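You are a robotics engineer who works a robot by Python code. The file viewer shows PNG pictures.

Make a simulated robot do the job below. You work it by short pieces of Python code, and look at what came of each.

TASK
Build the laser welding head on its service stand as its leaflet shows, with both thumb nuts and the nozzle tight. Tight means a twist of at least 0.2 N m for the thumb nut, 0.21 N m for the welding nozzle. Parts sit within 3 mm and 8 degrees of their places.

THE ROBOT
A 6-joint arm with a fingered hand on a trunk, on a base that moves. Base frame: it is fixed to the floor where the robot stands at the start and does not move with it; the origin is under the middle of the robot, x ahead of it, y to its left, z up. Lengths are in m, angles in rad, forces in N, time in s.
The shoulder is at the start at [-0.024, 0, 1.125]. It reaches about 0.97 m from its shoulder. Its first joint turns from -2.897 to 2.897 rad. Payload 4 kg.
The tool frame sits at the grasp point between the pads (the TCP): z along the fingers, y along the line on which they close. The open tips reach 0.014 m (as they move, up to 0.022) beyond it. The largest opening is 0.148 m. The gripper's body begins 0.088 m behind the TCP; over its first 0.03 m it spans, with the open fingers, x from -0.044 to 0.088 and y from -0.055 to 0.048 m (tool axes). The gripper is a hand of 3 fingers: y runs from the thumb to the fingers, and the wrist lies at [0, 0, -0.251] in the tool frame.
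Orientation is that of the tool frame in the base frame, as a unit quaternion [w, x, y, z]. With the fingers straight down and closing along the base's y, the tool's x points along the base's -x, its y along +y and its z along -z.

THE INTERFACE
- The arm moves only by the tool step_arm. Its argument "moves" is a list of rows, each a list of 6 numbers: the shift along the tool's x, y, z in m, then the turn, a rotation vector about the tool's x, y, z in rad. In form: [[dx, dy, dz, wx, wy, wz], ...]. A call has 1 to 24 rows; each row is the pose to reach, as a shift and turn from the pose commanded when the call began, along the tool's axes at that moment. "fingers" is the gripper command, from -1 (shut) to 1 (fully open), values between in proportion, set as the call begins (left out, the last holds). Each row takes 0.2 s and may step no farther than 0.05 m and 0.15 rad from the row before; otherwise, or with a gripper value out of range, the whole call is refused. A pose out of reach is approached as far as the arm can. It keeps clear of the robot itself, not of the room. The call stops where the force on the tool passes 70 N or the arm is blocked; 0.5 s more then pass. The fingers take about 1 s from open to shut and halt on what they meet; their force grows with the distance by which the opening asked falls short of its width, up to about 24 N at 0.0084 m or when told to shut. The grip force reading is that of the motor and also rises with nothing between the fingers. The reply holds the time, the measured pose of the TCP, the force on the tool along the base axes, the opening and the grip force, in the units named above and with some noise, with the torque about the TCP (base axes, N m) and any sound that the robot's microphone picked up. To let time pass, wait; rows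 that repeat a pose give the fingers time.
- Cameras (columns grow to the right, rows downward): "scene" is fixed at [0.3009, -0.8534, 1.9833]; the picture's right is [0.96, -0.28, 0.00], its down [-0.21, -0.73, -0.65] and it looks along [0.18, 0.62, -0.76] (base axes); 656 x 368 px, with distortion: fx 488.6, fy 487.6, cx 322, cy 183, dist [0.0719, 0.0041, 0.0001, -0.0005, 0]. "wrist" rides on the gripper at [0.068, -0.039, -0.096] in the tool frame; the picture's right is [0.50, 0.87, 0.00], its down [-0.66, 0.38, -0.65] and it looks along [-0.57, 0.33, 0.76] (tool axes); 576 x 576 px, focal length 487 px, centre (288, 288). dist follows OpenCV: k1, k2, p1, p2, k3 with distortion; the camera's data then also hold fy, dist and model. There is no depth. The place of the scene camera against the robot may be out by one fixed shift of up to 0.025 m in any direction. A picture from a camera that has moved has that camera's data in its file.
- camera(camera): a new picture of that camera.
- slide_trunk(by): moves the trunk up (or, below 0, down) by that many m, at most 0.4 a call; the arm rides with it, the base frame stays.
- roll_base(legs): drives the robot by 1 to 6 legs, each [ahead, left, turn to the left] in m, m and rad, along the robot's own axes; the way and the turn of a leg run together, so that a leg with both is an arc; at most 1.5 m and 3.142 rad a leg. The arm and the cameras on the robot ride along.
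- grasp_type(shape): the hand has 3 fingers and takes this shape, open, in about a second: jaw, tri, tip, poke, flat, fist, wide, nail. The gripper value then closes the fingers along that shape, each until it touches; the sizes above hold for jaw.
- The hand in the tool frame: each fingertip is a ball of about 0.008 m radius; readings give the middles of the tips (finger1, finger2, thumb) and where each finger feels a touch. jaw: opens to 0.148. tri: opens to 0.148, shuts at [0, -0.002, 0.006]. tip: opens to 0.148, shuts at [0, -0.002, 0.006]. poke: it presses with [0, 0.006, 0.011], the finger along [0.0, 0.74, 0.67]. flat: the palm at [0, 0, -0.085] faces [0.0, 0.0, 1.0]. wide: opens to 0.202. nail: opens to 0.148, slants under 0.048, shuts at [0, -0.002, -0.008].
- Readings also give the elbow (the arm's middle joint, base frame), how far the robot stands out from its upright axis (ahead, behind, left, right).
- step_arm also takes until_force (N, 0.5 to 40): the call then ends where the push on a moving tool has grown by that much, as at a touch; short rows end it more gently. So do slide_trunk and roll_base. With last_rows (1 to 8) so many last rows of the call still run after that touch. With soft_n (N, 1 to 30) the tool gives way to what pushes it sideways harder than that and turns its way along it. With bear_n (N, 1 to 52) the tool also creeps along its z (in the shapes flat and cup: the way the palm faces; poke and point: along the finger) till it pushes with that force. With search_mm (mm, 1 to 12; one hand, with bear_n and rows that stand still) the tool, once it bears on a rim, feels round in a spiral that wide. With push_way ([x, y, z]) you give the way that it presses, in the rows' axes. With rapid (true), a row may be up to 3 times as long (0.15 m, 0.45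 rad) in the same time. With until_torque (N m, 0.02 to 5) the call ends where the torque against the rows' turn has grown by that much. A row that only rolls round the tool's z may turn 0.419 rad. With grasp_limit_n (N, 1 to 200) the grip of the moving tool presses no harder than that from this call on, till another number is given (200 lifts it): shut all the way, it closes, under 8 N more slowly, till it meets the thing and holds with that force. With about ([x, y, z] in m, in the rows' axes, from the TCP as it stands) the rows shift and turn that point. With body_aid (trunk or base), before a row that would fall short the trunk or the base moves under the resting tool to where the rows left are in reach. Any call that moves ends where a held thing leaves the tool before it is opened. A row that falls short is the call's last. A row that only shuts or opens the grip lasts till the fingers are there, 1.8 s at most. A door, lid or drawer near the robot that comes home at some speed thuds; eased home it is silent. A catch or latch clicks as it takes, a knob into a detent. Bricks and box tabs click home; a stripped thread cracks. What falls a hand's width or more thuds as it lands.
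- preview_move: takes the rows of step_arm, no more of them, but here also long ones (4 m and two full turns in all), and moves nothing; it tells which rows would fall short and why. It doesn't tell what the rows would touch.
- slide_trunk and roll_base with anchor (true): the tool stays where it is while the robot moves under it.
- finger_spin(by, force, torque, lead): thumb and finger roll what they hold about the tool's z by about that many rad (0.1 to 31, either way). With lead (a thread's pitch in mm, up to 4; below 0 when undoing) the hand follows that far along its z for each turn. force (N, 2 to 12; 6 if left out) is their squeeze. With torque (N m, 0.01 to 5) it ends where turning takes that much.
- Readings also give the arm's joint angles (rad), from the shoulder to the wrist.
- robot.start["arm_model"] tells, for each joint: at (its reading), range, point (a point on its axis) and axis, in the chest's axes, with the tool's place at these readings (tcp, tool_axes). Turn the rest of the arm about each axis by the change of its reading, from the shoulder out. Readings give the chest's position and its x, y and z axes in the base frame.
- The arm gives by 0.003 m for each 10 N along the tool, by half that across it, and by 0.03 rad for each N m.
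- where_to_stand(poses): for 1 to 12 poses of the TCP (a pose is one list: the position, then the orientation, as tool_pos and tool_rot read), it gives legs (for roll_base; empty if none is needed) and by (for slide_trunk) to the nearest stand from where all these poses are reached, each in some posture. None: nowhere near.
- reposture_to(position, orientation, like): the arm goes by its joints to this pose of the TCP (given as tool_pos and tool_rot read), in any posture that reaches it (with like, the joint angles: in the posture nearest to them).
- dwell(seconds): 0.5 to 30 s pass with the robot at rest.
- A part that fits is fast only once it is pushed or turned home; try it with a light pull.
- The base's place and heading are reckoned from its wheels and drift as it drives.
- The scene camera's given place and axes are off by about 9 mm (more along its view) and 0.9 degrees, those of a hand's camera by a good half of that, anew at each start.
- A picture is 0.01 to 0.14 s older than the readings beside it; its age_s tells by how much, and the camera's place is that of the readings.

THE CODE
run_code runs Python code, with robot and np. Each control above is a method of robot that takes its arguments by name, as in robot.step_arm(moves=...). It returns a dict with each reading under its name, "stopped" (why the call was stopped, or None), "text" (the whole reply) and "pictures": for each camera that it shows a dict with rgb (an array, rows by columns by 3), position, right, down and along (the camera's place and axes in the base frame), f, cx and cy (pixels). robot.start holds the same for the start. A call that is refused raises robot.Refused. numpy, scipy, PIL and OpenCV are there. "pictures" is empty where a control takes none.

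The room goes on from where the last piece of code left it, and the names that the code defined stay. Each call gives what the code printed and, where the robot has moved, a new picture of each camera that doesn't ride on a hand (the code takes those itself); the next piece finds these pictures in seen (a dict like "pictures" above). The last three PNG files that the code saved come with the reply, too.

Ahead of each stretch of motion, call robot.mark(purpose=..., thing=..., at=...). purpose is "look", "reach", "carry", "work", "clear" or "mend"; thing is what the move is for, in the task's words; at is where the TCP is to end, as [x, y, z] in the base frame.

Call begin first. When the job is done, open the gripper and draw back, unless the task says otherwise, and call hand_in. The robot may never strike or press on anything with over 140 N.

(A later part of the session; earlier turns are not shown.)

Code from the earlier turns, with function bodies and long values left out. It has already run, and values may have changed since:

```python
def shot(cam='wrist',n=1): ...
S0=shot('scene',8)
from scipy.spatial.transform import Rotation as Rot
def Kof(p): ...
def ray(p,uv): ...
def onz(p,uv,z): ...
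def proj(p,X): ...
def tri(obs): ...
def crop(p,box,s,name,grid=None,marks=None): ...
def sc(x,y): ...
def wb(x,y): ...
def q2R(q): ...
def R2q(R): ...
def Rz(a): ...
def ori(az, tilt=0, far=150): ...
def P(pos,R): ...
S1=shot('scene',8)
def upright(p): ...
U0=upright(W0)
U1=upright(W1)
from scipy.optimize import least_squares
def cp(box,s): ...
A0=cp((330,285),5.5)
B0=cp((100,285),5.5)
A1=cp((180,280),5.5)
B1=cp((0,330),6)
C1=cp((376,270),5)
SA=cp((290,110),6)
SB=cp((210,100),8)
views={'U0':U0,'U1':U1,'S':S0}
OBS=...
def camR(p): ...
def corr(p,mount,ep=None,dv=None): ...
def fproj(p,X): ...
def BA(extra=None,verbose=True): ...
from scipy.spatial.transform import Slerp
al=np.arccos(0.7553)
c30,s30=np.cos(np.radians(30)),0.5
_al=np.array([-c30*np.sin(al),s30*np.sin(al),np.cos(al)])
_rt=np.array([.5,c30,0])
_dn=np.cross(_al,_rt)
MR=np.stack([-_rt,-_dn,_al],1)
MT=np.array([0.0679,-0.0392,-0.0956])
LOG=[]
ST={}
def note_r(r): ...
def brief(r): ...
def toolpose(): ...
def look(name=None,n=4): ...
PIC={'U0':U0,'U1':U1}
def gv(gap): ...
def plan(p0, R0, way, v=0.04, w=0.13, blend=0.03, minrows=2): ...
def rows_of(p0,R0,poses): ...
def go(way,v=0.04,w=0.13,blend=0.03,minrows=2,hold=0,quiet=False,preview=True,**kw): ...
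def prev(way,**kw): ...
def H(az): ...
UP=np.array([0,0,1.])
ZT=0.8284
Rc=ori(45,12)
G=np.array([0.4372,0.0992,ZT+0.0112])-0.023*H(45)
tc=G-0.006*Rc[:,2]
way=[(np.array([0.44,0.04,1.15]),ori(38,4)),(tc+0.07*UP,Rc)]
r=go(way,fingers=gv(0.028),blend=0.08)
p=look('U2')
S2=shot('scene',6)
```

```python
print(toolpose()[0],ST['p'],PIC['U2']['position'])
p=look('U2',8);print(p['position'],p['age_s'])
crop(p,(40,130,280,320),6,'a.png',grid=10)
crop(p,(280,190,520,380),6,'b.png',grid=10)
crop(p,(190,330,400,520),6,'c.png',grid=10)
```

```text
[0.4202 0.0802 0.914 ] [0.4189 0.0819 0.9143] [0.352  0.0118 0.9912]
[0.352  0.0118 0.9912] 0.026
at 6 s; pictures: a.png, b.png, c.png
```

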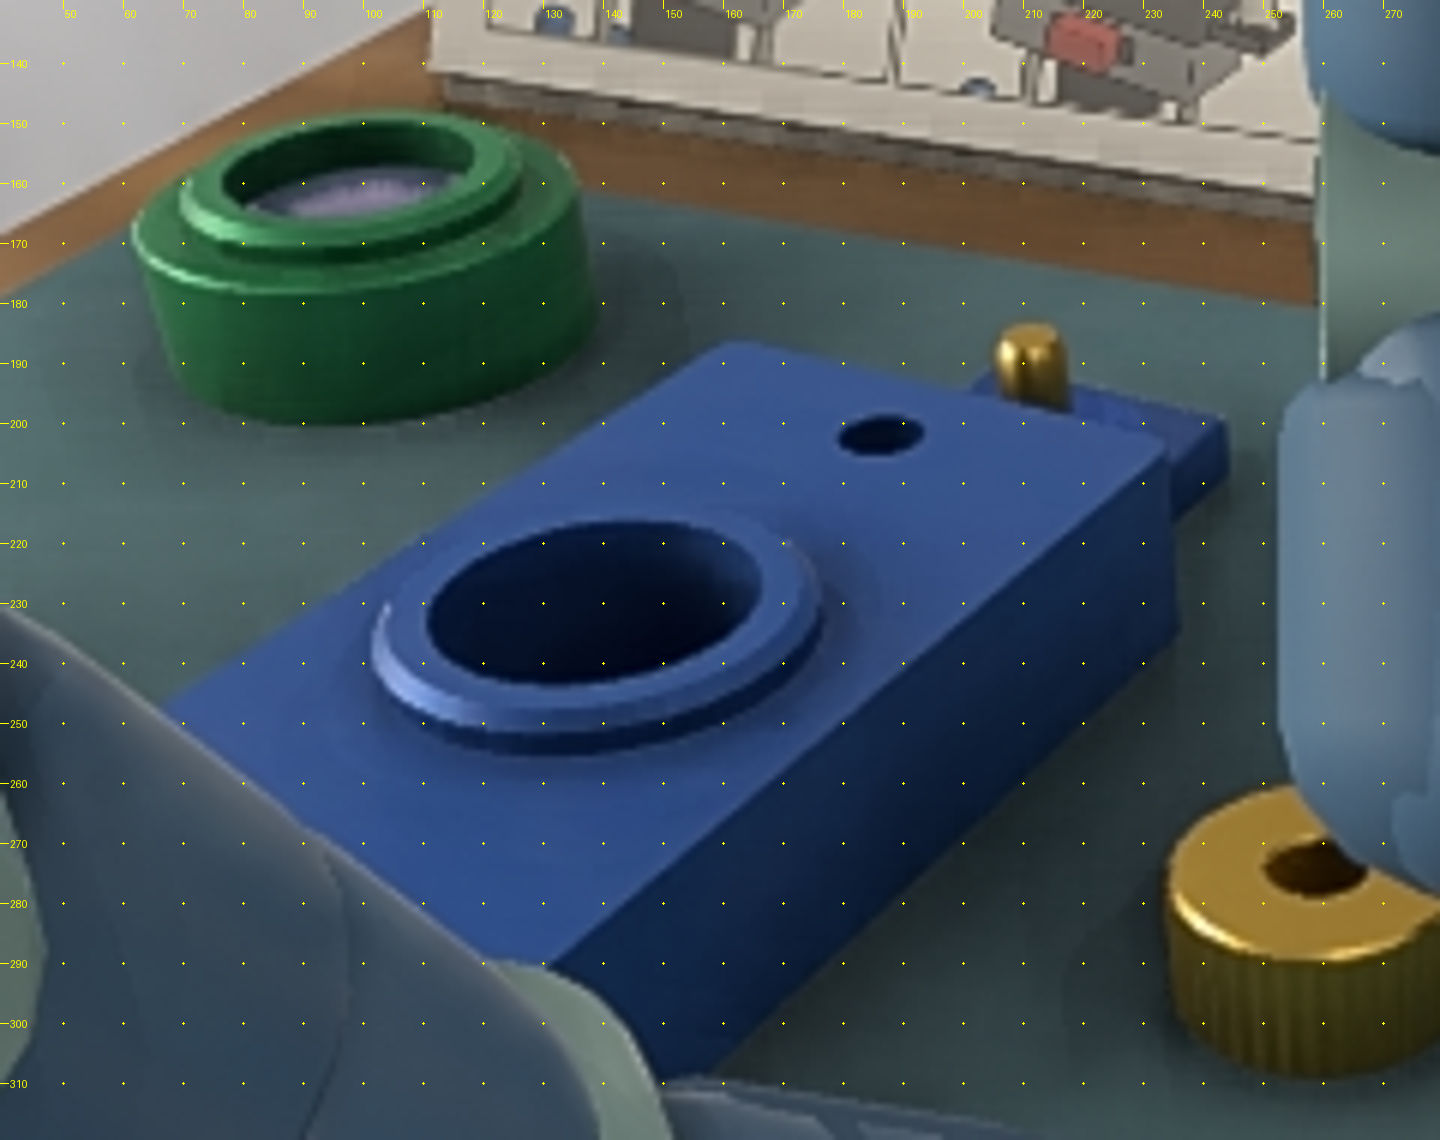

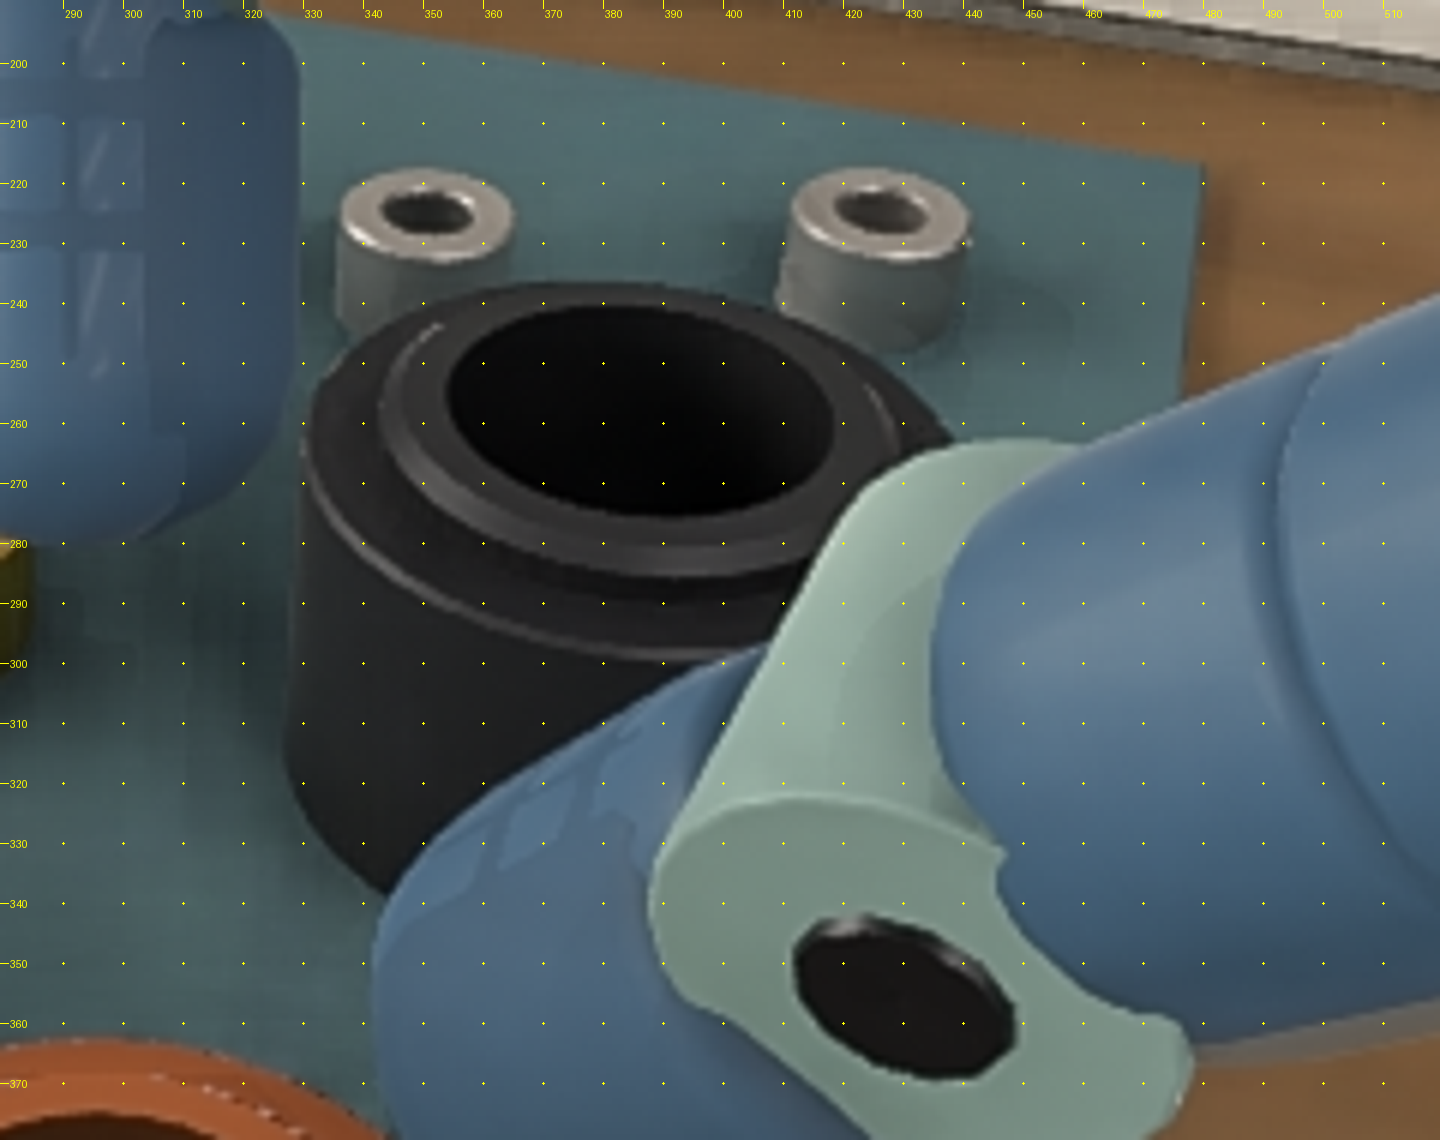

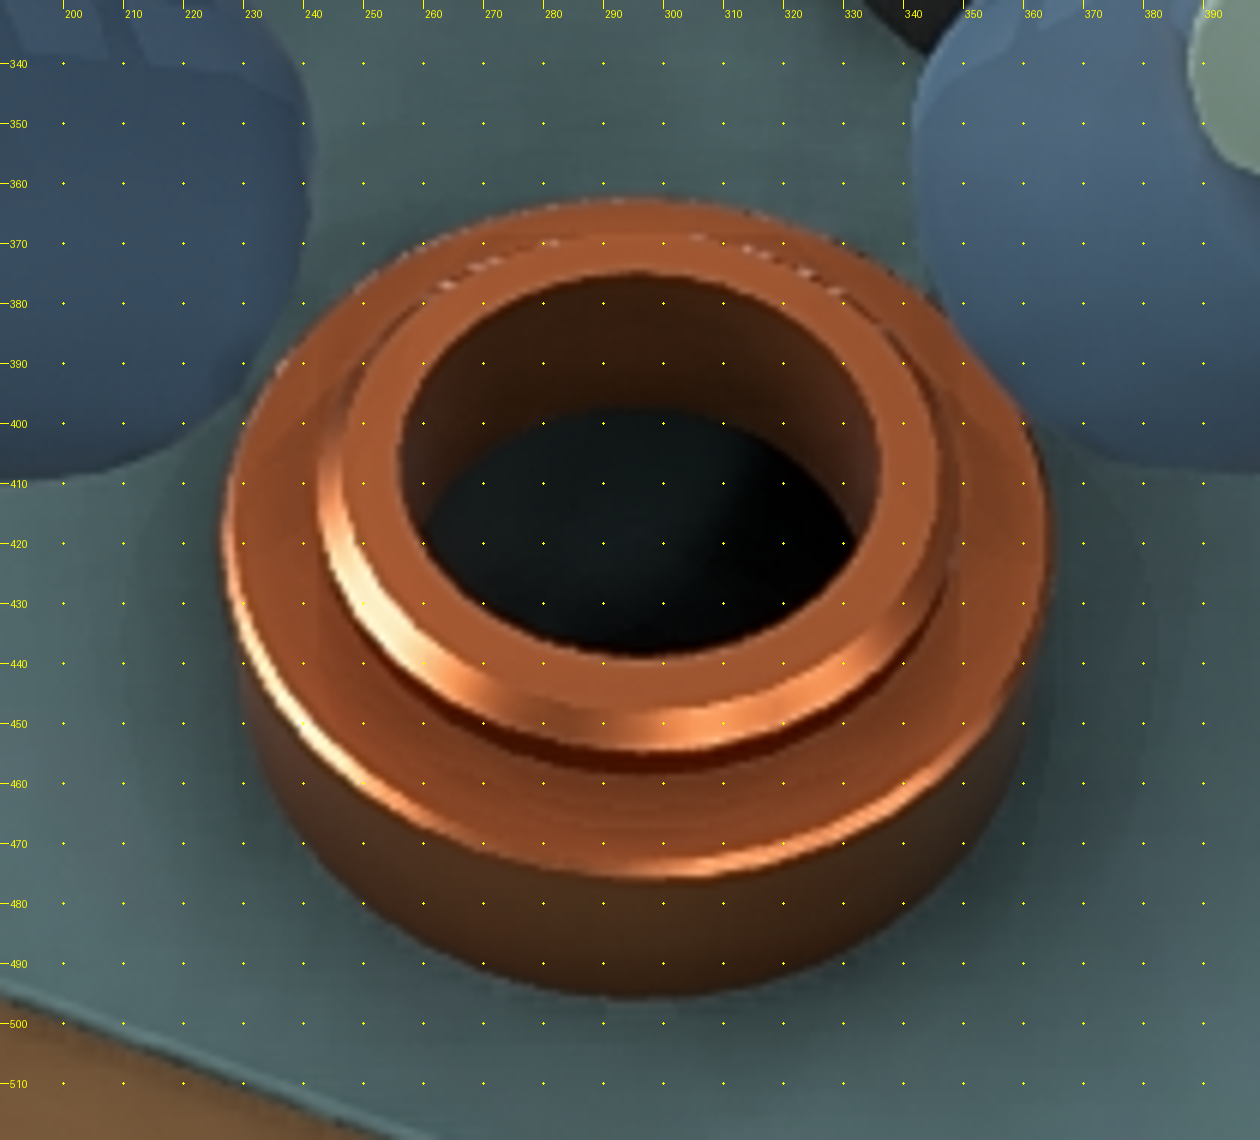

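```python
from scipy.ndimage import map_coordinates, gaussian_filter1d
def edges(p,uv,nrm,wd=3.0):
    img=p['rgb'].astype(float)**0.8
    ts=np.arange(-wd-1,wd+1.01,0.25);out=[];wt=[]
    tg=np.stack([-nrm[:,1],nrm[:,0]],1)
    prof=0
    for o in(-.8,0,.8):
        Q=uv[:,None,:]+ts[None,:,None]*nrm[:,None,:]+o*tg[:,None,:]
        prof=prof+np.stack([map_coordinates(img[...,c],[Q[...,1],Q[...,0]],order=1,mode='nearest') for c in range(3)],-1)/3
    g=np.linalg.norm(gaussian_filter1d(prof,2.4,axis=1,order=1),axis=-1)
    g2=g[:,4:-4];i=np.argmax(g2,1)+4;k=np.arange(len(uv))
    a,b,c=g[k,i-1],g[k,i],g[k,i+1];d=np.clip(0.5*(a-c)/(a-2*b+c-1e-9),-1,1)
    off=ts[i]+d*0.25;ok=(i>4)&(i<len(ts)-5)&(uv>2).all(1)&(uv[:,0]<img.shape[1]-3)&(uv[:,1]<img.shape[0]-3)
    return uv+off[:,None]*nrm,b*ok
def circ(C,R,ang,N=None):
    e1,e2=np.array([1.,0,0]),np.array([0,1.,0])
    if N is not None:
        N=N/np.linalg.norm(N);e1=e1-N*(e1@N);e1/=np.linalg.norm(e1);e2=np.cross(N,e1)
    return np.array(C)+R*(np.outer(np.cos(ang),e1)+np.outer(np.sin(ang),e2))
def normals(uv,uv2):
    t=uv2-uv;t/=np.linalg.norm(t,axis=1)[:,None];return np.stack([t[:,1],-t[:,0]],1)
def fitcirc(p,C,R,arcs=None,free='xyR',wds=(4,2.5,1.5),N=None,rel=True):
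    C=np.array(C,float);d=C-p['position'];a0=np.degrees(np.arctan2(d[1],d[0])) if rel else 0
    ang=np.radians(np.concatenate([np.arange(a,b,4.) for a,b in(arcs or[(0,360)])])+a0)
    x=np.array([*C,R]);idx=['xyzR'.index(c) for c in free]
    for wd in wds:
        uv=fproj(p,circ(x[:3],x[3],ang,N));n=normals(uv,fproj(p,circ(x[:3],x[3],ang+.01,N)))
        e,w=edges(p,uv,n,wd);w=np.minimum(1,w/np.median(w[w>0]))
        def f(y):
            z=x.copy();z[idx]=y;return w*((fproj(p,circ(z[:3],z[3],ang,N))-e)*n).sum(1)
        s=least_squares(f,x[idx],loss='cauchy',f_scale=.35,x_scale=1e-3);x[idx]=s.x
    return x[:3].copy(),x[3],float(np.median(abs(s.fun))),fproj(p,x[:3])[0]
A2=cp((40,130),6);B2=cp((280,190),6);C2=cp((190,330),6)
views['U2']=PIC['U2']
for n,uv in {'green':A2(349,170),'blueC':A2(595,602),'blueH2':A2(881,436),'pinB':A2(1030,337),'blueK':A2(1168,441),'nut1':A2(1317,868),'sp1':B2(427,212),'sp2':B2(881,213),'black':B2(641,411),'matBR':B2(1205,165),'copper':C2(641,464)}.items(): OBS[n]['U2']=uv
bx,CAM,PT=BA(verbose=False)
for n,R in [('copper',.014),('black',.014),('blueC',.014),('green',.014),('g1c',.014)]:
    for v in OBS[n]:
        if v=='S':continue
        C0=onz(CAM[v],OBS[n][v],PT[n][2])
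        C,Rr,e,uv=fitcirc(CAM[v],C0,R,wds=(2.5,1.5,1.2),arcs=[(-60,60),(120,240),(60,120),(240,300)])
        print(n,v,C,round(Rr,5),round(e,2),uv-OBS[n][v]);
        if np.linalg.norm(uv-OBS[n][v])<2:OBS[n][v]=tuple(uv)
bx,CAM,PT=BA()
c=CAM['U2'];pp,RR=toolpose()
print(fproj(c,pp+PIC['U2']['tips']@RR.T))
```

```text
cost 32.35130295805299 mount [-0.0079 -0.002  -0.0027  0.0027 -0.004   0.011 ] sd [0.003  0.0036 0.0038 0.0037 0.0038 0.0041] scene [ 0.0033 -0.0062  0.0159  0.0031  0.0344 -0.0012] ep [ 0.0034 -0.0064 -0.0005]
copper U0 [0.4462 0.0988 0.8428] 0.01467 0.05 [-0.1986 -0.0199]
copper U1 [0.446  0.099  0.8428] 0.01468 0.05 [-0.0015 -0.3283]
copper U2 [0.4465 0.0992 0.8428] 0.01483 0.06 [-0.2562 -1.8756]
black U0 [0.527  0.1195 0.8607] 0.01465 0.04 [-0.1756 -0.2042]
black U1 [0.5269 0.1196 0.8607] 0.01467 0.05 [-0.0901 -0.2466]
black U2 [0.5272 0.1198 0.8607] 0.01476 0.07 [-0.3171 -0.8529]
blueC U0 [0.4667 0.2394 0.8506] 0.01464 0.05 [ 0.0672 -0.1547]
blueC U2 [0.4668 0.2396 0.8506] 0.01472 0.09 [ 0.1803 -0.4267]
green U0 [0.5033 0.358  0.8461] 0.01478 0.07 [-0.1254  0.1367]
green U2 [0.5036 0.3584 0.8461] 0.01468 0.05 [ 0.1739 -0.3466]
g1c U1 [ 0.8106 -0.1125  0.8576] 0.01457 0.07 [-0.2798  0.0066]
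cost 30.64805172051861 mount [-0.0074 -0.0019 -0.0026  0.0024 -0.0041  0.0101] sd [0.003  0.0036 0.0038 0.0037 0.0038 0.004 ] scene [ 0.0036 -0.0059  0.0161  0.0023  0.0342 -0.0019] ep [ 0.0035 -0.0063 -0.0007]
matBR [0.6596 0.1327 0.8248] {'U0': [-0.2, -0.1], 'U1': [0.1, 0.2], 'S': [0.4, -0.3], 'U2': [0.1, 0.0]}
matFR [0.4383 0.0302 0.8248] {'U0': [0.0, -0.0], 'S': [-0.2, -0.2]}
matFL [0.3011 0.3243 0.8248] {'U0': [0.0, 0.0], 'S': [-0.2, -0.2]}
matBL [0.5232 0.428  0.8248] {'U0': [0.0, 0.0], 'S': [-0.0, -0.2]}
sp1 [0.5719 0.1754 0.8371] {'U0': [-0.0, 0.0], 'U1': [-0.1, -0.2], 'S': [0.1, 0.1], 'U2': [0.0, 0.1]}
sp2 [0.6048 0.1428 0.8371] {'U0': [0.2, 0.1], 'U1': [-0.1, -0.0], 'S': [0.0, 0.1], 'U2': [-0.0, -0.1]}
nut1 [0.4957 0.175  0.8392] {'U0': [-0.0, 0.3], 'U1': [0.3, -0.1], 'S': [-0.1, 0.2], 'U2': [-0.1, -0.1]}
black [0.5266 0.1196 0.8615] {'U0': [-0.1, 0.0], 'U1': [0.1, 0.0], 'S': [-0.1, 0.2], 'U2': [-0.0, -0.1]}
copper [0.4457 0.0989 0.8438] {'U0': [0.0, 0.0], 'U1': [0.1, -0.0], 'S': [-0.1, -0.3], 'U2': [-0.0, -0.0]}
boltBL [0.6027 0.0477 0.8362] {'U0': [0.1, -0.4], 'U1': [-0.1, 0.1], 'S': [-0.9, 0.8]}
boltFL [0.5178 0.0083 0.8362] {'U0': [-0.1, -0.2], 'U1': [0.1, 0.3], 'S': [0.3, -0.2]}
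boltBR [ 0.6635 -0.0829  0.8362] {'U1': [0.0, 0.0], 'S': [0.0, -0.1]}
boltFR [ 0.5784 -0.1224  0.8362] {'U1': [-0.1, 0.1], 'S': [0.6, 0.1]}
rodL [0.5722 0.0023 0.8729] {'U0': [-0.4, 0.3], 'U1': [0.4, -0.0], 'S': [0.0, 0.0]}
rodR [ 0.609  -0.0773  0.8728] {'U1': [-0.2, -0.2], 'S': [0.1, 0.5]}
rodLt [0.5721 0.0022 1.084 ] {'U1': [-0.0, -0.1], 'S': [0.0, -0.2]}
rodRt [ 0.609  -0.0771  1.084 ] {'U1': [0.1, 0.0], 'S': [-0.2, 0.5]}
baseFL [0.5427 0.001  0.8727] {'U0': [0.5, 0.1], 'U1': [-0.3, -0.3], 'S': [-0.1, -0.5]}
baseFR [ 0.5893 -0.0993  0.8728] {'U1': [0.0, -0.0], 'S': [-0.3, 0.0]}
collar [ 0.5907 -0.0374  0.8758] {'U1': [-0.0, 0.1], 'S': [0.3, -0.2]}
plateFL [0.502  0.014  0.8316] {'U0': [-0.1, -0.2], 'U1': [0.2, 0.2], 'S': [-0.3, -0.3]}
pinB [0.5337 0.2634 0.8463] {'U0': [0.4, -0.1], 'U1': [-0.3, -0.2], 'S': [0.1, -0.1], 'U2': [-0.1, 0.2]}
pinR [0.3985 0.2155 0.8463] {'U0': [0.0, -0.0], 'S': [-0.0, -0.0]}
blueH2 [0.5078 0.2544 0.8473] {'U0': [-0.0, 0.0], 'U1': [-0.2, 0.1], 'S': [0.1, 0.1], 'U2': [0.1, -0.1]}
blueH1 [0.425  0.2248 0.8473] {'U0': [-0.0, -0.0], 'S': [-0.0, 0.2]}
blueC [0.4662 0.2395 0.8515] {'U0': [-0.1, 0.1], 'S': [0.4, 0.2], 'U2': [0.0, -0.1]}
blueK [0.5278 0.2325 0.8473] {'U0': [-0.2, -0.2], 'U1': [0.2, 0.3], 'U2': [0.0, -0.0]}
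white [0.4131 0.3282 0.8371] {'U0': [-0.0, 0.0], 'S': [0.0, -0.0]}
green [0.5029 0.358  0.8472] {'U0': [-0.0, 0.0], 'S': [0.0, 0.0], 'U2': [0.0, -0.0]}
redcap [0.3709 0.2778 0.8471] {'U0': [-0.0, 0.0], 'S': [0.1, -0.0]}
g1h1 [ 0.7731 -0.1349  0.8536] {'U1': [-0.0, 0.0], 'S': [0.1, 0.0]}
g1h2 [ 0.8486 -0.09    0.8536] {'U1': [0.0, -0.0], 'S': [-0.1, -0.0]}
g1c [ 0.8105 -0.1126  0.858 ] {'U1': [-0.0, 0.0], 'S': [0.0, -0.0]}
dr1 [ 0.6974 -0.1352  0.8358] {'U1': [-0.0, -0.0], 'S': [0.0, 0.0]}
dr2 [ 0.8597 -0.173   0.8358] {'U1': [0.0, 0.0], 'S': [0.0, -0.1]}
whitecap [ 0.7797 -0.2254  0.8479] {'U1': [-0.0, 0.0], 'S': [0.1, -0.1]}
k1 [ 0.7074 -0.2543  0.8479] {'U1': [-0.0, 0.0], 'S': [0.1, -0.1]}
leaf [0.7315 0.05   0.8272] {'U0': [-0.0, 0.1], 'U1': [0.1, -0.3], 'S': [-0.4, 0.3]}
[[194.2985 370.7756]
 [281.0564 264.2184]
 [363.1772 369.4299]]
at 6 s; pictures: none, as the robot has not moved
```

```python
def toolcam(m):
    return corr({'position':MT,'right':MR[:,0],'down':MR[:,1],'along':MR[:,2],'f':487.3,'cx':287.5,'cy':287.5},m)
def sil(c,X,dirv,rho=.008):
    X=np.array(X);v=X-c['position'];d=np.linalg.norm(v);v/=d;e=dirv-v*(dirv@v);e/=np.linalg.norm(e)
    a=np.arcsin(rho/d);return fproj(c,c['position']+v*np.cos(a)+e*np.sin(a))[0]
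def fing(Pn,x):
    c=toolcam(x[:6]);f2o=[-0.0707,0.0407,0.0059];f2=[-0.0192,0.0111,0.0058];f1=[0.0192,0.0111,0.006];th=[-0.0002,-0.022,0.0059]
    r=[(fproj(c,np.array(f2o))[0,0]-291.3)/.8,(fproj(c,np.array(f2))[0,0]-291)/.8,(sil(c,f2o,c['down'])[1]-151.5)/2,(sil(c,f2,c['down'])[1]-280)/2,
       (sil(c,f1,c['right'])[0]-241.5)/2,(sil(c,th,-c['right'])[0]-341.5)/2]
    ST['fr']=r
    return np.array(r)
bx,CAM,PT=BA(fing);print(ST['fr'])
MOUNT=bx[:6].copy()
c=CAM['U2'];C=PT['copper'];zt=PT['matFL'][2]
print('bore',fitcirc(c,C,.0147,wds=(2,1.5)))
for nm,dz,R,arcs in [('flange top',-.005,.0255,[(-30,30),(60,120),(240,300)]),('bottom',zt-C[2],.0255,[(125,235)]),('collar',-.0015,.0195,[(130,230)])]:
    print(nm,fitcirc(c,C+[0,0,dz],R,arcs=arcs,free='zR',wds=(3,2,1.5)))
print(toolpose())
```

```text
cost 31.4364511675928 mount [-0.0074 -0.002  -0.0026 -0.0007 -0.0005  0.0129] sd [0.0027 0.0025 0.0026 0.0004 0.0006 0.0019] scene [ 0.0035 -0.0059  0.0161 -0.0004  0.036   0.0022] ep [ 0.0036 -0.0063 -0.0007]
matBR [0.6575 0.135  0.8202] {'U0': [-0.2, -0.1], 'U1': [0.1, 0.2], 'S': [0.4, -0.4], 'U2': [0.1, 0.0]}
matFR [0.4362 0.0325 0.8202] {'U0': [0.0, -0.0], 'S': [-0.2, -0.2]}
matFL [0.2989 0.3266 0.8202] {'U0': [0.0, 0.0], 'S': [-0.2, -0.2]}
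matBL [0.521  0.4303 0.8202] {'U0': [0.0, 0.0], 'S': [-0.1, -0.2]}
sp1 [0.5697 0.1777 0.8325] {'U0': [-0.0, 0.0], 'U1': [-0.1, -0.2], 'S': [0.1, 0.1], 'U2': [0.0, 0.1]}
sp2 [0.6027 0.1451 0.8325] {'U0': [0.2, 0.0], 'U1': [-0.1, -0.0], 'S': [0.0, 0.1], 'U2': [-0.0, -0.1]}
nut1 [0.4936 0.1772 0.8346] {'U0': [0.0, 0.2], 'U1': [0.3, -0.1], 'S': [-0.1, 0.2], 'U2': [-0.1, -0.1]}
black [0.5244 0.1219 0.857 ] {'U0': [-0.1, 0.0], 'U1': [0.1, 0.0], 'S': [-0.1, 0.2], 'U2': [-0.0, -0.1]}
copper [0.4435 0.1011 0.8392] {'U0': [0.0, 0.0], 'U1': [0.1, -0.0], 'S': [-0.1, -0.3], 'U2': [-0.0, 0.0]}
boltBL [0.6006 0.0499 0.8316] {'U0': [0.1, -0.4], 'U1': [-0.1, 0.1], 'S': [-0.9, 0.8]}
boltFL [0.5156 0.0105 0.8316] {'U0': [-0.1, -0.2], 'U1': [0.1, 0.3], 'S': [0.3, -0.2]}
boltBR [ 0.6614 -0.0807  0.8316] {'U1': [0.0, 0.0], 'S': [0.0, -0.1]}
boltFR [ 0.5763 -0.1202  0.8316] {'U1': [-0.1, 0.1], 'S': [0.6, 0.1]}
rodL [0.57   0.0046 0.8684] {'U0': [-0.4, 0.3], 'U1': [0.4, -0.0], 'S': [0.0, 0.0]}
rodR [ 0.6068 -0.0751  0.8683] {'U1': [-0.2, -0.2], 'S': [0.1, 0.5]}
rodLt [0.5699 0.0044 1.0794] {'U1': [-0.0, -0.1], 'S': [0.0, -0.2]}
rodRt [ 0.6069 -0.0748  1.0795] {'U1': [0.1, 0.0], 'S': [-0.2, 0.5]}
baseFL [0.5405 0.0032 0.8681] {'U0': [0.5, 0.1], 'U1': [-0.3, -0.3], 'S': [-0.1, -0.5]}
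baseFR [ 0.5871 -0.0971  0.8683] {'U1': [0.0, -0.0], 'S': [-0.3, 0.0]}
collar [ 0.5885 -0.0352  0.8712] {'U1': [-0.0, 0.1], 'S': [0.3, -0.2]}
plateFL [0.4998 0.0163 0.827 ] {'U0': [-0.1, -0.2], 'U1': [0.2, 0.2], 'S': [-0.3, -0.3]}
pinB [0.5315 0.2657 0.8417] {'U0': [0.4, -0.1], 'U1': [-0.3, -0.2], 'S': [0.1, -0.1], 'U2': [-0.1, 0.2]}
pinR [0.3963 0.2178 0.8417] {'U0': [0.0, -0.0], 'S': [-0.0, -0.0]}
blueH2 [0.5056 0.2567 0.8427] {'U0': [-0.0, 0.0], 'U1': [-0.2, 0.1], 'S': [0.1, 0.1], 'U2': [0.1, -0.1]}
blueH1 [0.4228 0.227  0.8427] {'U0': [-0.0, -0.0], 'S': [-0.0, 0.2]}
blueC [0.464  0.2418 0.8469] {'U0': [-0.1, 0.1], 'S': [0.4, 0.2], 'U2': [-0.0, -0.1]}
blueK [0.5256 0.2348 0.8427] {'U0': [-0.2, -0.2], 'U1': [0.2, 0.3], 'U2': [0.0, -0.0]}
white [0.4109 0.3305 0.8325] {'U0': [-0.0, 0.0], 'S': [0.0, -0.0]}
green [0.5007 0.3603 0.8426] {'U0': [-0.0, 0.0], 'S': [0.0, 0.0], 'U2': [0.0, -0.0]}
redcap [0.3687 0.28   0.8426] {'U0': [-0.0, 0.0], 'S': [0.1, -0.0]}
g1h1 [ 0.771  -0.1327  0.849 ] {'U1': [-0.0, 0.0], 'S': [0.1, 0.0]}
g1h2 [ 0.8465 -0.0877  0.849 ] {'U1': [0.0, -0.0], 'S': [-0.1, -0.0]}
g1c [ 0.8084 -0.1104  0.8535] {'U1': [-0.0, 0.0], 'S': [0.0, -0.0]}
dr1 [ 0.6953 -0.133   0.8312] {'U1': [-0.0, -0.0], 'S': [0.0, 0.0]}
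dr2 [ 0.8577 -0.1708  0.8312] {'U1': [0.0, 0.0], 'S': [0.0, -0.1]}
whitecap [ 0.7776 -0.2232  0.8433] {'U1': [-0.0, 0.0], 'S': [0.1, -0.1]}
k1 [ 0.7053 -0.2521  0.8433] {'U1': [-0.0, 0.0], 'S': [0.1, -0.1]}
leaf [0.7294 0.0523 0.8225] {'U0': [-0.0, 0.1], 'U1': [0.1, -0.3], 'S': [-0.4, 0.3]}
[np.float64(-0.12516195924966667), np.float64(0.17488625178259554), np.float64(0.21316995222755963), np.float64(-0.02856538778857498), np.float64(-0.22799921963984104), np.float64(-0.007644497058691968)]
bore (array([0.4435, 0.1011, 0.8392]), np.float64(0.014810076152269536), 0.058068197809232065, array([296.078 , 404.9569]))
flange top (array([0.4435, 0.1011, 0.8352]), np.float64(0.02538513280964416), 0.13222904101059874, array([295.9497, 411.86  ]))
bottom (array([0.4435, 0.1011, 0.8219]), np.float64(0.02594780113947282), 0.05312420696497553, array([295.6481, 433.4516]))
collar (array([0.4435, 0.1011, 0.8378]), np.float64(0.02008105364012993), 0.06334865696981003, array([296.0119, 407.4075]))
(array([0.4202, 0.0802, 0.914 ]), array([[-0.9528, -0.2664,  0.1456],
       [-0.2451,  0.958 ,  0.1485],
       [-0.1791,  0.1058, -0.9781]]))
at 6 s; pictures: none, as the robot has not moved
```

```python
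def cam(p): return corr(p,MOUNT)
C=fitcirc(cam(PIC['U2']),PT['copper'],.0148,wds=(2,1.5),free='xy')[0];print(C)
ZT=0.8205
G=np.array([C[0],C[1],ZT+0.0103])-0.023*H(45);tc=G-0.006*Rc[:,2]
r=go([(tc+0.022*UP,Rc)],v=0.025)
p=look('c1');crop(p,(100,130,480,510),3,'a.png',grid=20,marks=fproj(cam(p),circ(C,.0148,np.arange(0,6.28,.2))))
print(toolpose()[0]-ST['p'])
```

```text
[0.4436 0.1006 0.8392]
t: 6.8 | tool_pos: [0.4258, 0.0835, 0.8606] | tool_rot: [0.082, -0.129, 0.986, 0.065] | force: [0.6, 0.2, -0.6] | moment: [0.0, -0.04, -0.02] | finger_gap: 0.0276 | finger_force: 0.0 | fingertips: [[0.019, 0.0114, 0.0061], [-0.0193, 0.0111, 0.0057], [-0.0005, -0.0218, 0.0058]] | joint angles: [-0.908, 0.463, 0.0, 2.316, -1.059, 0.143, 0.101] | joints allow a turn about the tool's z of: [2.967, -3.142]
  err mm [-0.3 -0.2  0.4] deg [ 0.06  0.04 -0.01] stopped: None
[ 0.0004 -0.0002 -0.0014]
at 7 s; pictures: scene, a.png
```

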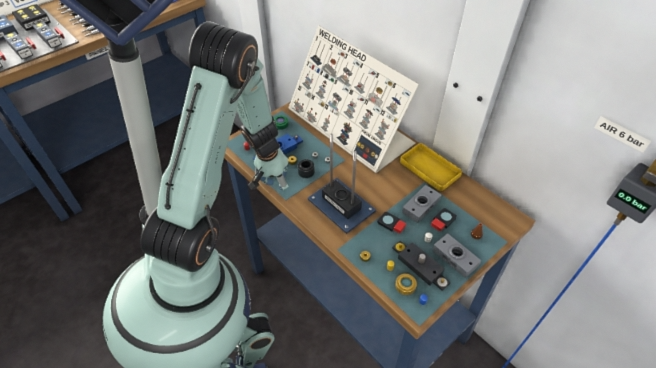

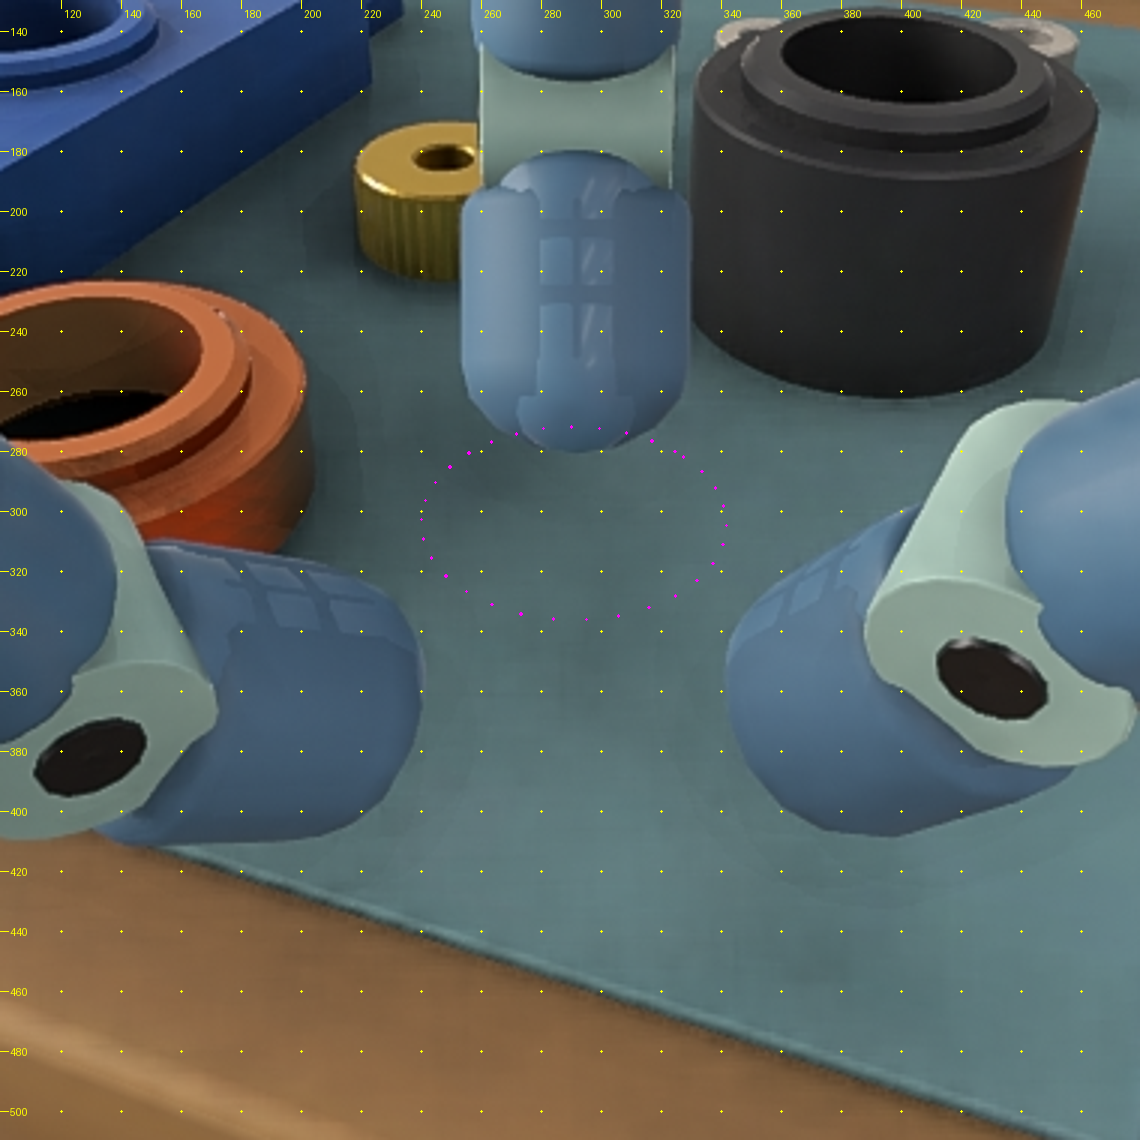

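```python
print(r['text'])
print(LOG[-2])
c=cam(p)
mk=np.vstack([fproj(c,circ(PT[n],R,np.arange(0,6.28,.2))) for n,R in [('copper',.0148),('black',.0148),('blueC',.0148),('nut1',.004),('sp1',.004),('sp2',.004)]])
crop(p,(0,0,576,576),2.4,'a.png',grid=20,marks=mk)
S3=shot('scene',6);crop(S3,(210,100,370,230),7,'b.png',grid=10)
```

```text
t: 6.8
tool_pos: [0.4258, 0.0835, 0.8606]
tool_rot: [0.082, -0.129, 0.986, 0.065]
force: [0.6, 0.2, -0.6]
moment: [0.0, -0.04, -0.02]
finger_gap: 0.0276
finger_force: 0.0
shape: jaw
fingertips: [[0.019, 0.0114, 0.0061], [-0.0193, 0.0111, 0.0057], [-0.0005, -0.0218, 0.0058]]
joint angles: [-0.908, 0.463, 0.0, 2.316, -1.059, 0.143, 0.101]
elbow: [0.3343, -0.0788, 1.4244]
joints allow a turn about the tool's z of: [2.967, -3.142]
trunk travel left (down, up): [-0.275, 0.042]
robot x, y, heading: [0.1912, -0.2382, -0.004]
stands out: [0.278, 0.278, 0.366, 0.26]
chest position: [0.1387, -0.2358, 1.1286]
chest axes: [[0.9912, -0.0026, -0.1322], [0.0027, 1.0, 0.0001], [0.1322, -0.0004, 0.9912]]
{'stopped': None, 't': 5.6, 'tool_pos': [0.4189, 0.0819, 0.9143], 'tool_rot': [0.082, -0.129, 0.986, 0.065], 'force': [0.2, 0.1, -0.6], 'moment': [-0.03, -0.03, 0.0], 'finger_gap': 0.0275, 'finger_force': 0.1, 'shape': 'jaw', 'fingertips': [[0.019, 0.0114, 0.0061], [-0.0193, 0.0111, 0.0057], [-0.0005, -0.0218, 0.0058]], 'joint angles': [-0.935, 0.302, 0.0, 2.332, -0.555, 0.255, -0.389], 'elbow': [0.3049, -0.1177, 1.4564], "joints allow a turn about the tool's z of": [3.316, -2.618], 'trunk travel left (down, up)': [-0.275, 0.042], 'robot x, y, heading': [0.1912, -0.2382, -0.004], 'stands out': [0.271, 0.278, 0.364, 0.26], 'chest position': [0.1387, -0.2357, 1.1286], 'chest axes': [[0.9912, -0.0027, -0.1322], [0.0027, 1.0, 0.0], [0.1322, -0.0003, 0.9912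]]}
at 7 s; pictures: a.png, b.png
```

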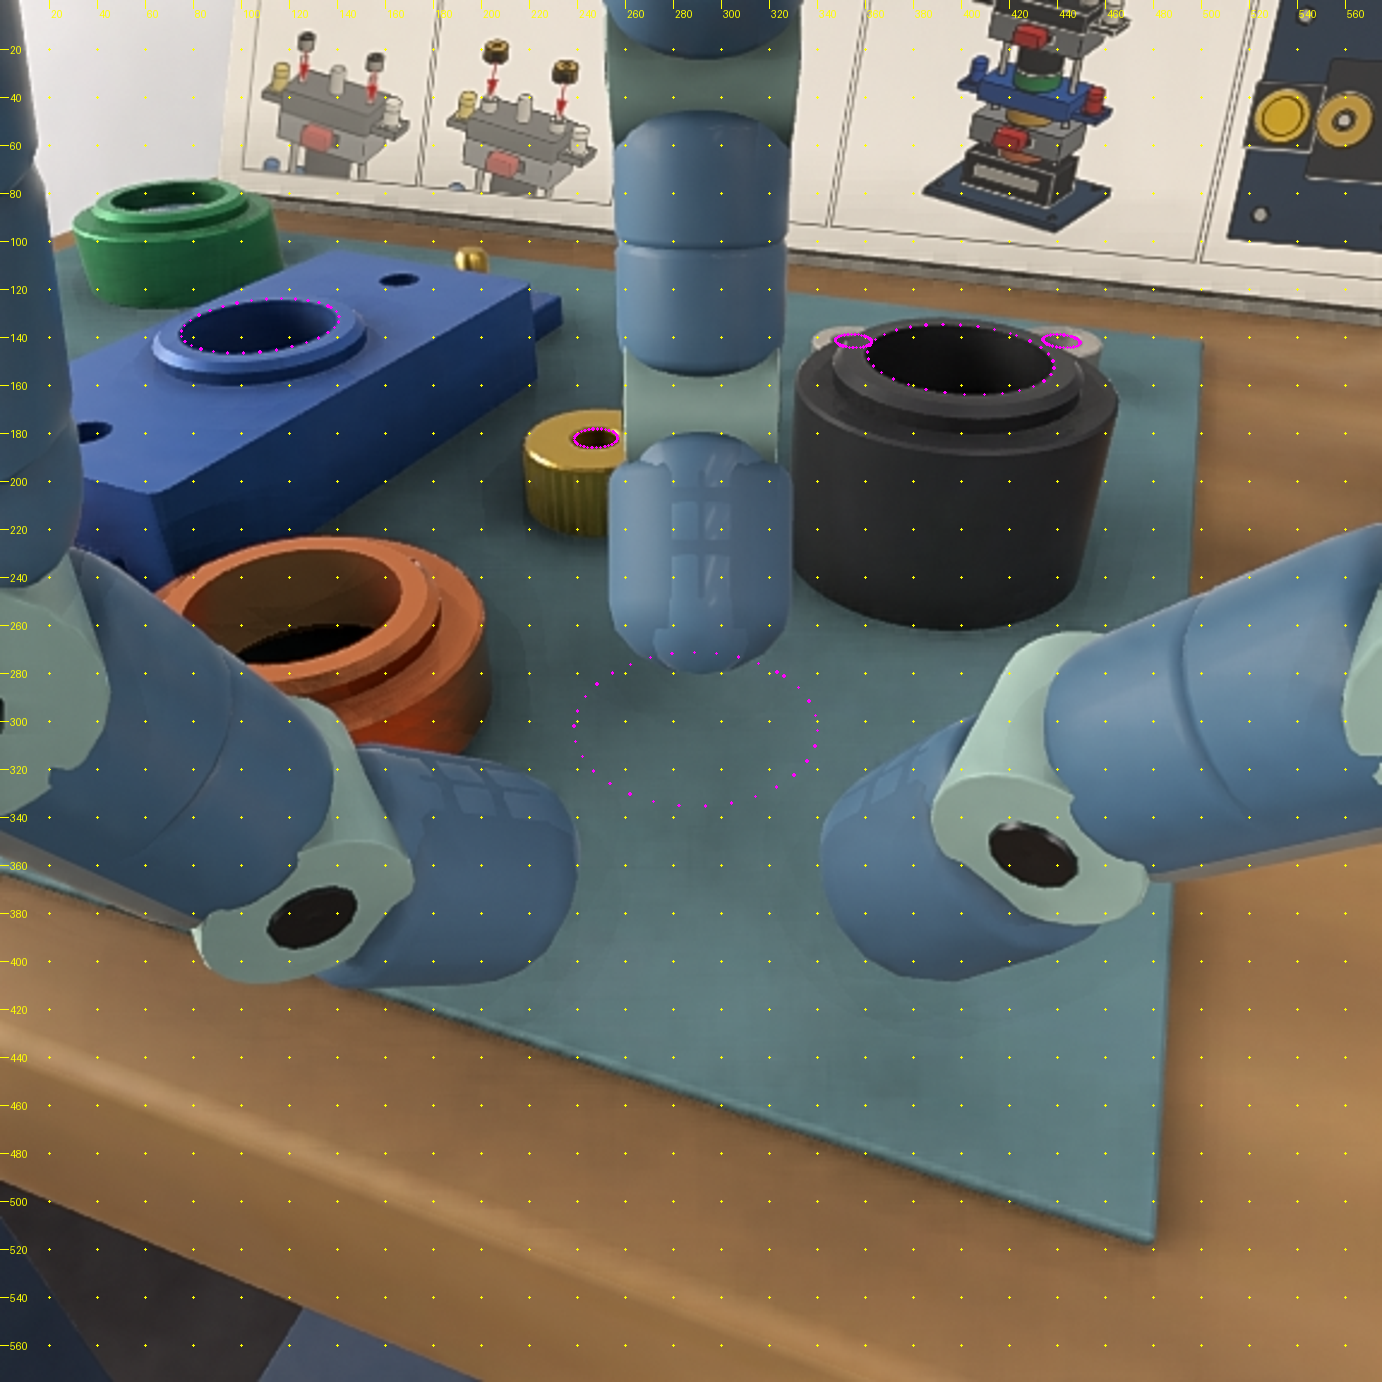

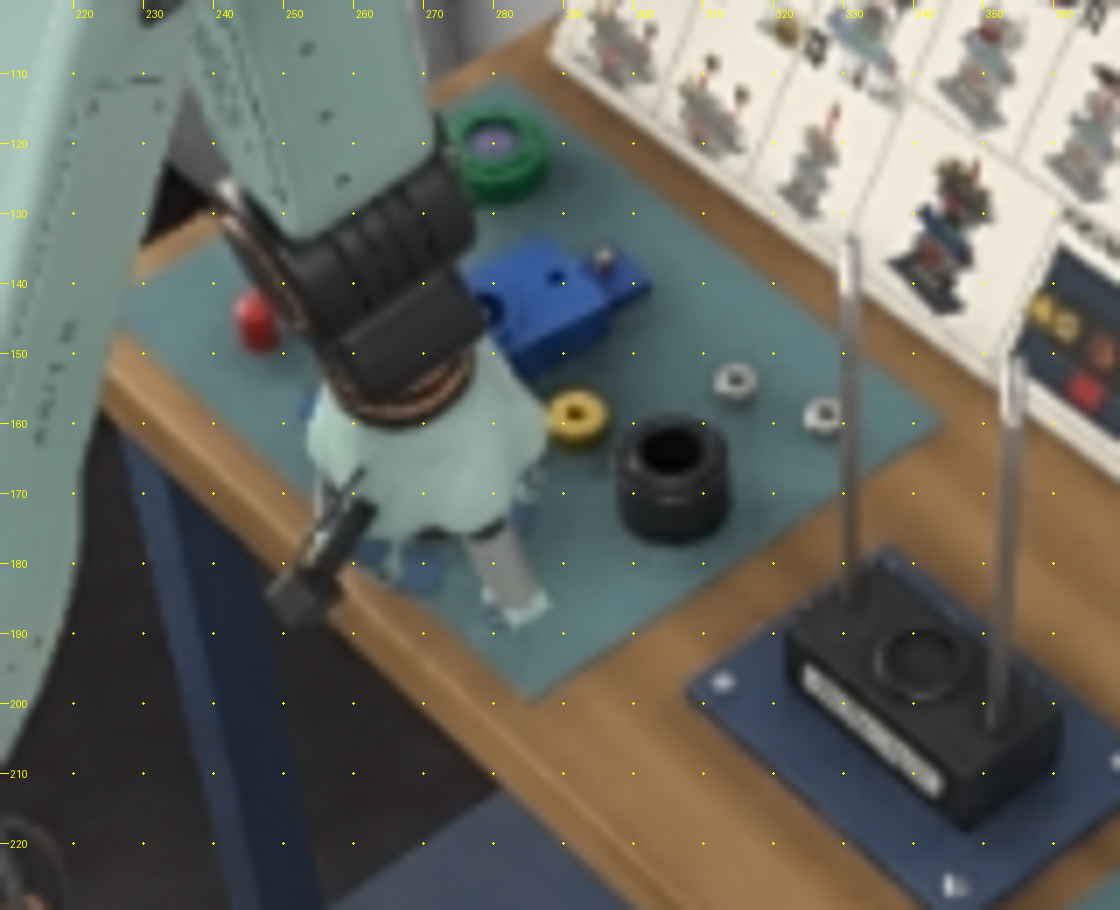

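```python
AM=robot.start['arm_model'];_at=np.array(AM['at']);_pt=np.array(AM['point']);_ax=np.array(AM['axis']);_rg=np.array(AM['range'])
def FK(q,r=None):
    r=r or ST['r'];R=np.eye(3);t=np.zeros(3)
    for i in range(7):
        if i==2:continue
        Ri=Rot.from_rotvec(_ax[i]/np.linalg.norm(_ax[i])*(q[i]-_at[i])).as_matrix();ti=_pt[i]-Ri@_pt[i]
        t=R@ti+t;R=R@Ri
    Cc=np.array(r['chest axes']).T
    return np.array(r['chest position'])+Cc@(R@np.array(AM['tcp'])+t),Cc@R@np.array(AM['tool_axes']).T
print(FK(r['joint angles']),toolpose())
def IK(p,R,q0=None,r=None):
    q0=np.array(q0 if q0 is not None else ST['r']['joint angles']);ix=[0,1,3,4,5,6]
    def f(y):
        q=q0.copy();q[ix]=y;a,B=FK(q,r);u,s,vt=np.linalg.svd(B.T@R)
        return np.concatenate([a-p,0.3*Rot.from_matrix(u@vt).as_rotvec(),1e-4*(y-q0[ix])])
    s=least_squares(f,q0[ix]);q=q0.copy();q[ix]=s.x
    return q,np.linalg.norm(s.fun[:6]),bool(((q>=_rg[:,0]-1e-6)&(q<=_rg[:,1]+1e-6)).all())
def jpath(way,q0=None,start=None,show=6,**kw):
    p0,R0=start or toolpose();ps=plan(p0,R0,way,**kw);q=np.array(q0 if q0 is not None else ST['r']['joint angles']);Q=[q];bad=0
    for a,B in ps:
        q,e,ok=IK(a,B,q);Q.append(q);bad+=(e>1e-3)or not ok
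    Q=np.array(Q);print('rows',len(ps),'bad',bad,'min|j5|',abs(Q[:,5]).min().round(2),'max step',abs(np.diff(Q,axis=0)).max(0).round(2),'end',Q[-1].round(2))
    return Q[-1]
C0=onz(c,(122,252),0.8392)
Cn,Rn,e,uv=fitcirc(c,C0,.0148,arcs=[(-200,20)],free='xy',wds=(6,4,2,1.5));print(C0,Cn,e)
crop(p,(40,190,240,340),6,'a.png',grid=10,marks=np.vstack([fproj(c,circ(Cn,.0148,np.arange(0,6.28,.15))),fproj(c,circ(Cn-[0,0,.004],.026,np.arange(0,6.28,.1)))]))
for az in (15,25,35,45):
    R_=ori(az,12);G=np.array([Cn[0],Cn[1],ZT+0.0103])-0.023*H(az);t_=G-0.006*R_[:,2]
    print(az);jpath([(t_+0.03*UP,R_),(t_,R_)],v=0.01)
```

```text
(array([0.4262, 0.0839, 0.8584]), array([[-0.9532, -0.2646,  0.1462],
       [-0.2434,  0.9585,  0.1485],
       [-0.1794,  0.1059, -0.9781]])) (array([0.4262, 0.0833, 0.8592]), array([[-0.9527, -0.2664,  0.1464],
       [-0.2451,  0.9581,  0.1481],
       [-0.1798,  0.1052, -0.9781]]))
[0.4221 0.159  0.8392] [0.4225 0.1597 0.8392] 0.1242672360762011
15
rows 13 bad 0 min|j5| 0.14 max step [0.03 0.02 0.   0.02 0.04 0.03 0.06] end [-1.12  0.62  0.    2.12 -0.95  0.34  0.69]
25
rows 12 bad 0 min|j5| 0.14 max step [0.03 0.02 0.   0.02 0.05 0.03 0.05] end [-1.09  0.6   0.    2.15 -1.01  0.29  0.56]
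35
rows 12 bad 0 min|j5| 0.14 max step [0.02 0.02 0.   0.02 0.06 0.02 0.06] end [-1.07  0.59  0.    2.17 -1.04  0.24  0.4 ]
45
rows 11 bad 0 min|j5| 0.14 max step [0.02 0.02 0.   0.02 0.07 0.01 0.07] end [-1.04  0.58  0.    2.19 -1.03  0.19  0.19]
at 7 s; pictures: a.png
```

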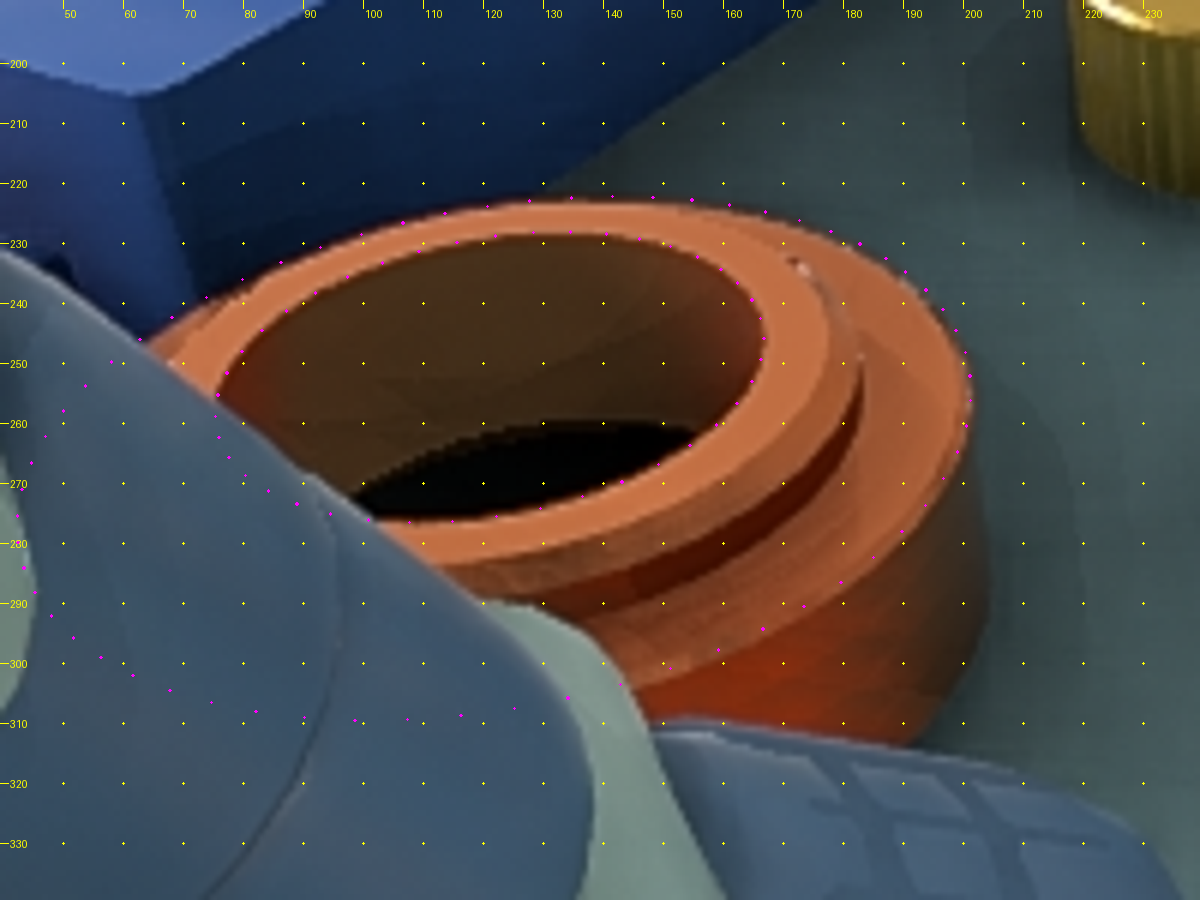

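```python
AZ=35;Rc=ori(AZ,12);G=np.array([Cn[0],Cn[1],ZT+0.0103])-0.023*H(AZ);tc=G-0.006*Rc[:,2]
robot.mark(purpose='reach',thing='copper ring',at=tc.tolist())
p0,R0=toolpose()
r=go([((p0+tc)/2*[1,1,0]+[0,0,0.872],ori(40,12)),(tc+0.026*UP,Rc)],v=0.02,blend=0.02)
p=look('c2');c=cam(p)
C2_,_,e,uv=fitcirc(c,Cn,.0148,arcs=[(25,335)],free='xy',wds=(6,4,2,1.5));print(C2_,e)
crop(p,(100,130,480,510),3,'a.png',grid=20,marks=fproj(c,circ(C2_,.0148,np.arange(0,6.28,.2))))
print(toolpose()[0]-ST['p'])
```

```text
t: 8.6 | tool_pos: [0.4023, 0.1473, 0.8641] | tool_rot: [0.088, -0.045, 0.994, 0.053] | force: [0.4, -0.4, 0.2] | moment: [0.0, 0.03, 0.02] | finger_gap: 0.0276 | finger_force: 0.1 | fingertips: [[0.019, 0.0114, 0.0061], [-0.0193, 0.0111, 0.0057], [-0.0005, -0.0218, 0.0058]] | joint angles: [-1.077, 0.525, 0.0, 2.171, -0.838, 0.284, 0.195] | joints allow a turn about the tool's z of: [2.793, -3.142]
  err mm [0.7 1.2 1.9] deg [-0.45 -0.05  0.23] stopped: None
[0.4242 0.1613 0.8392] 0.2520890675107319
[ 0.001  -0.0003  0.0004]
at 9 s; pictures: scene, a.png
```

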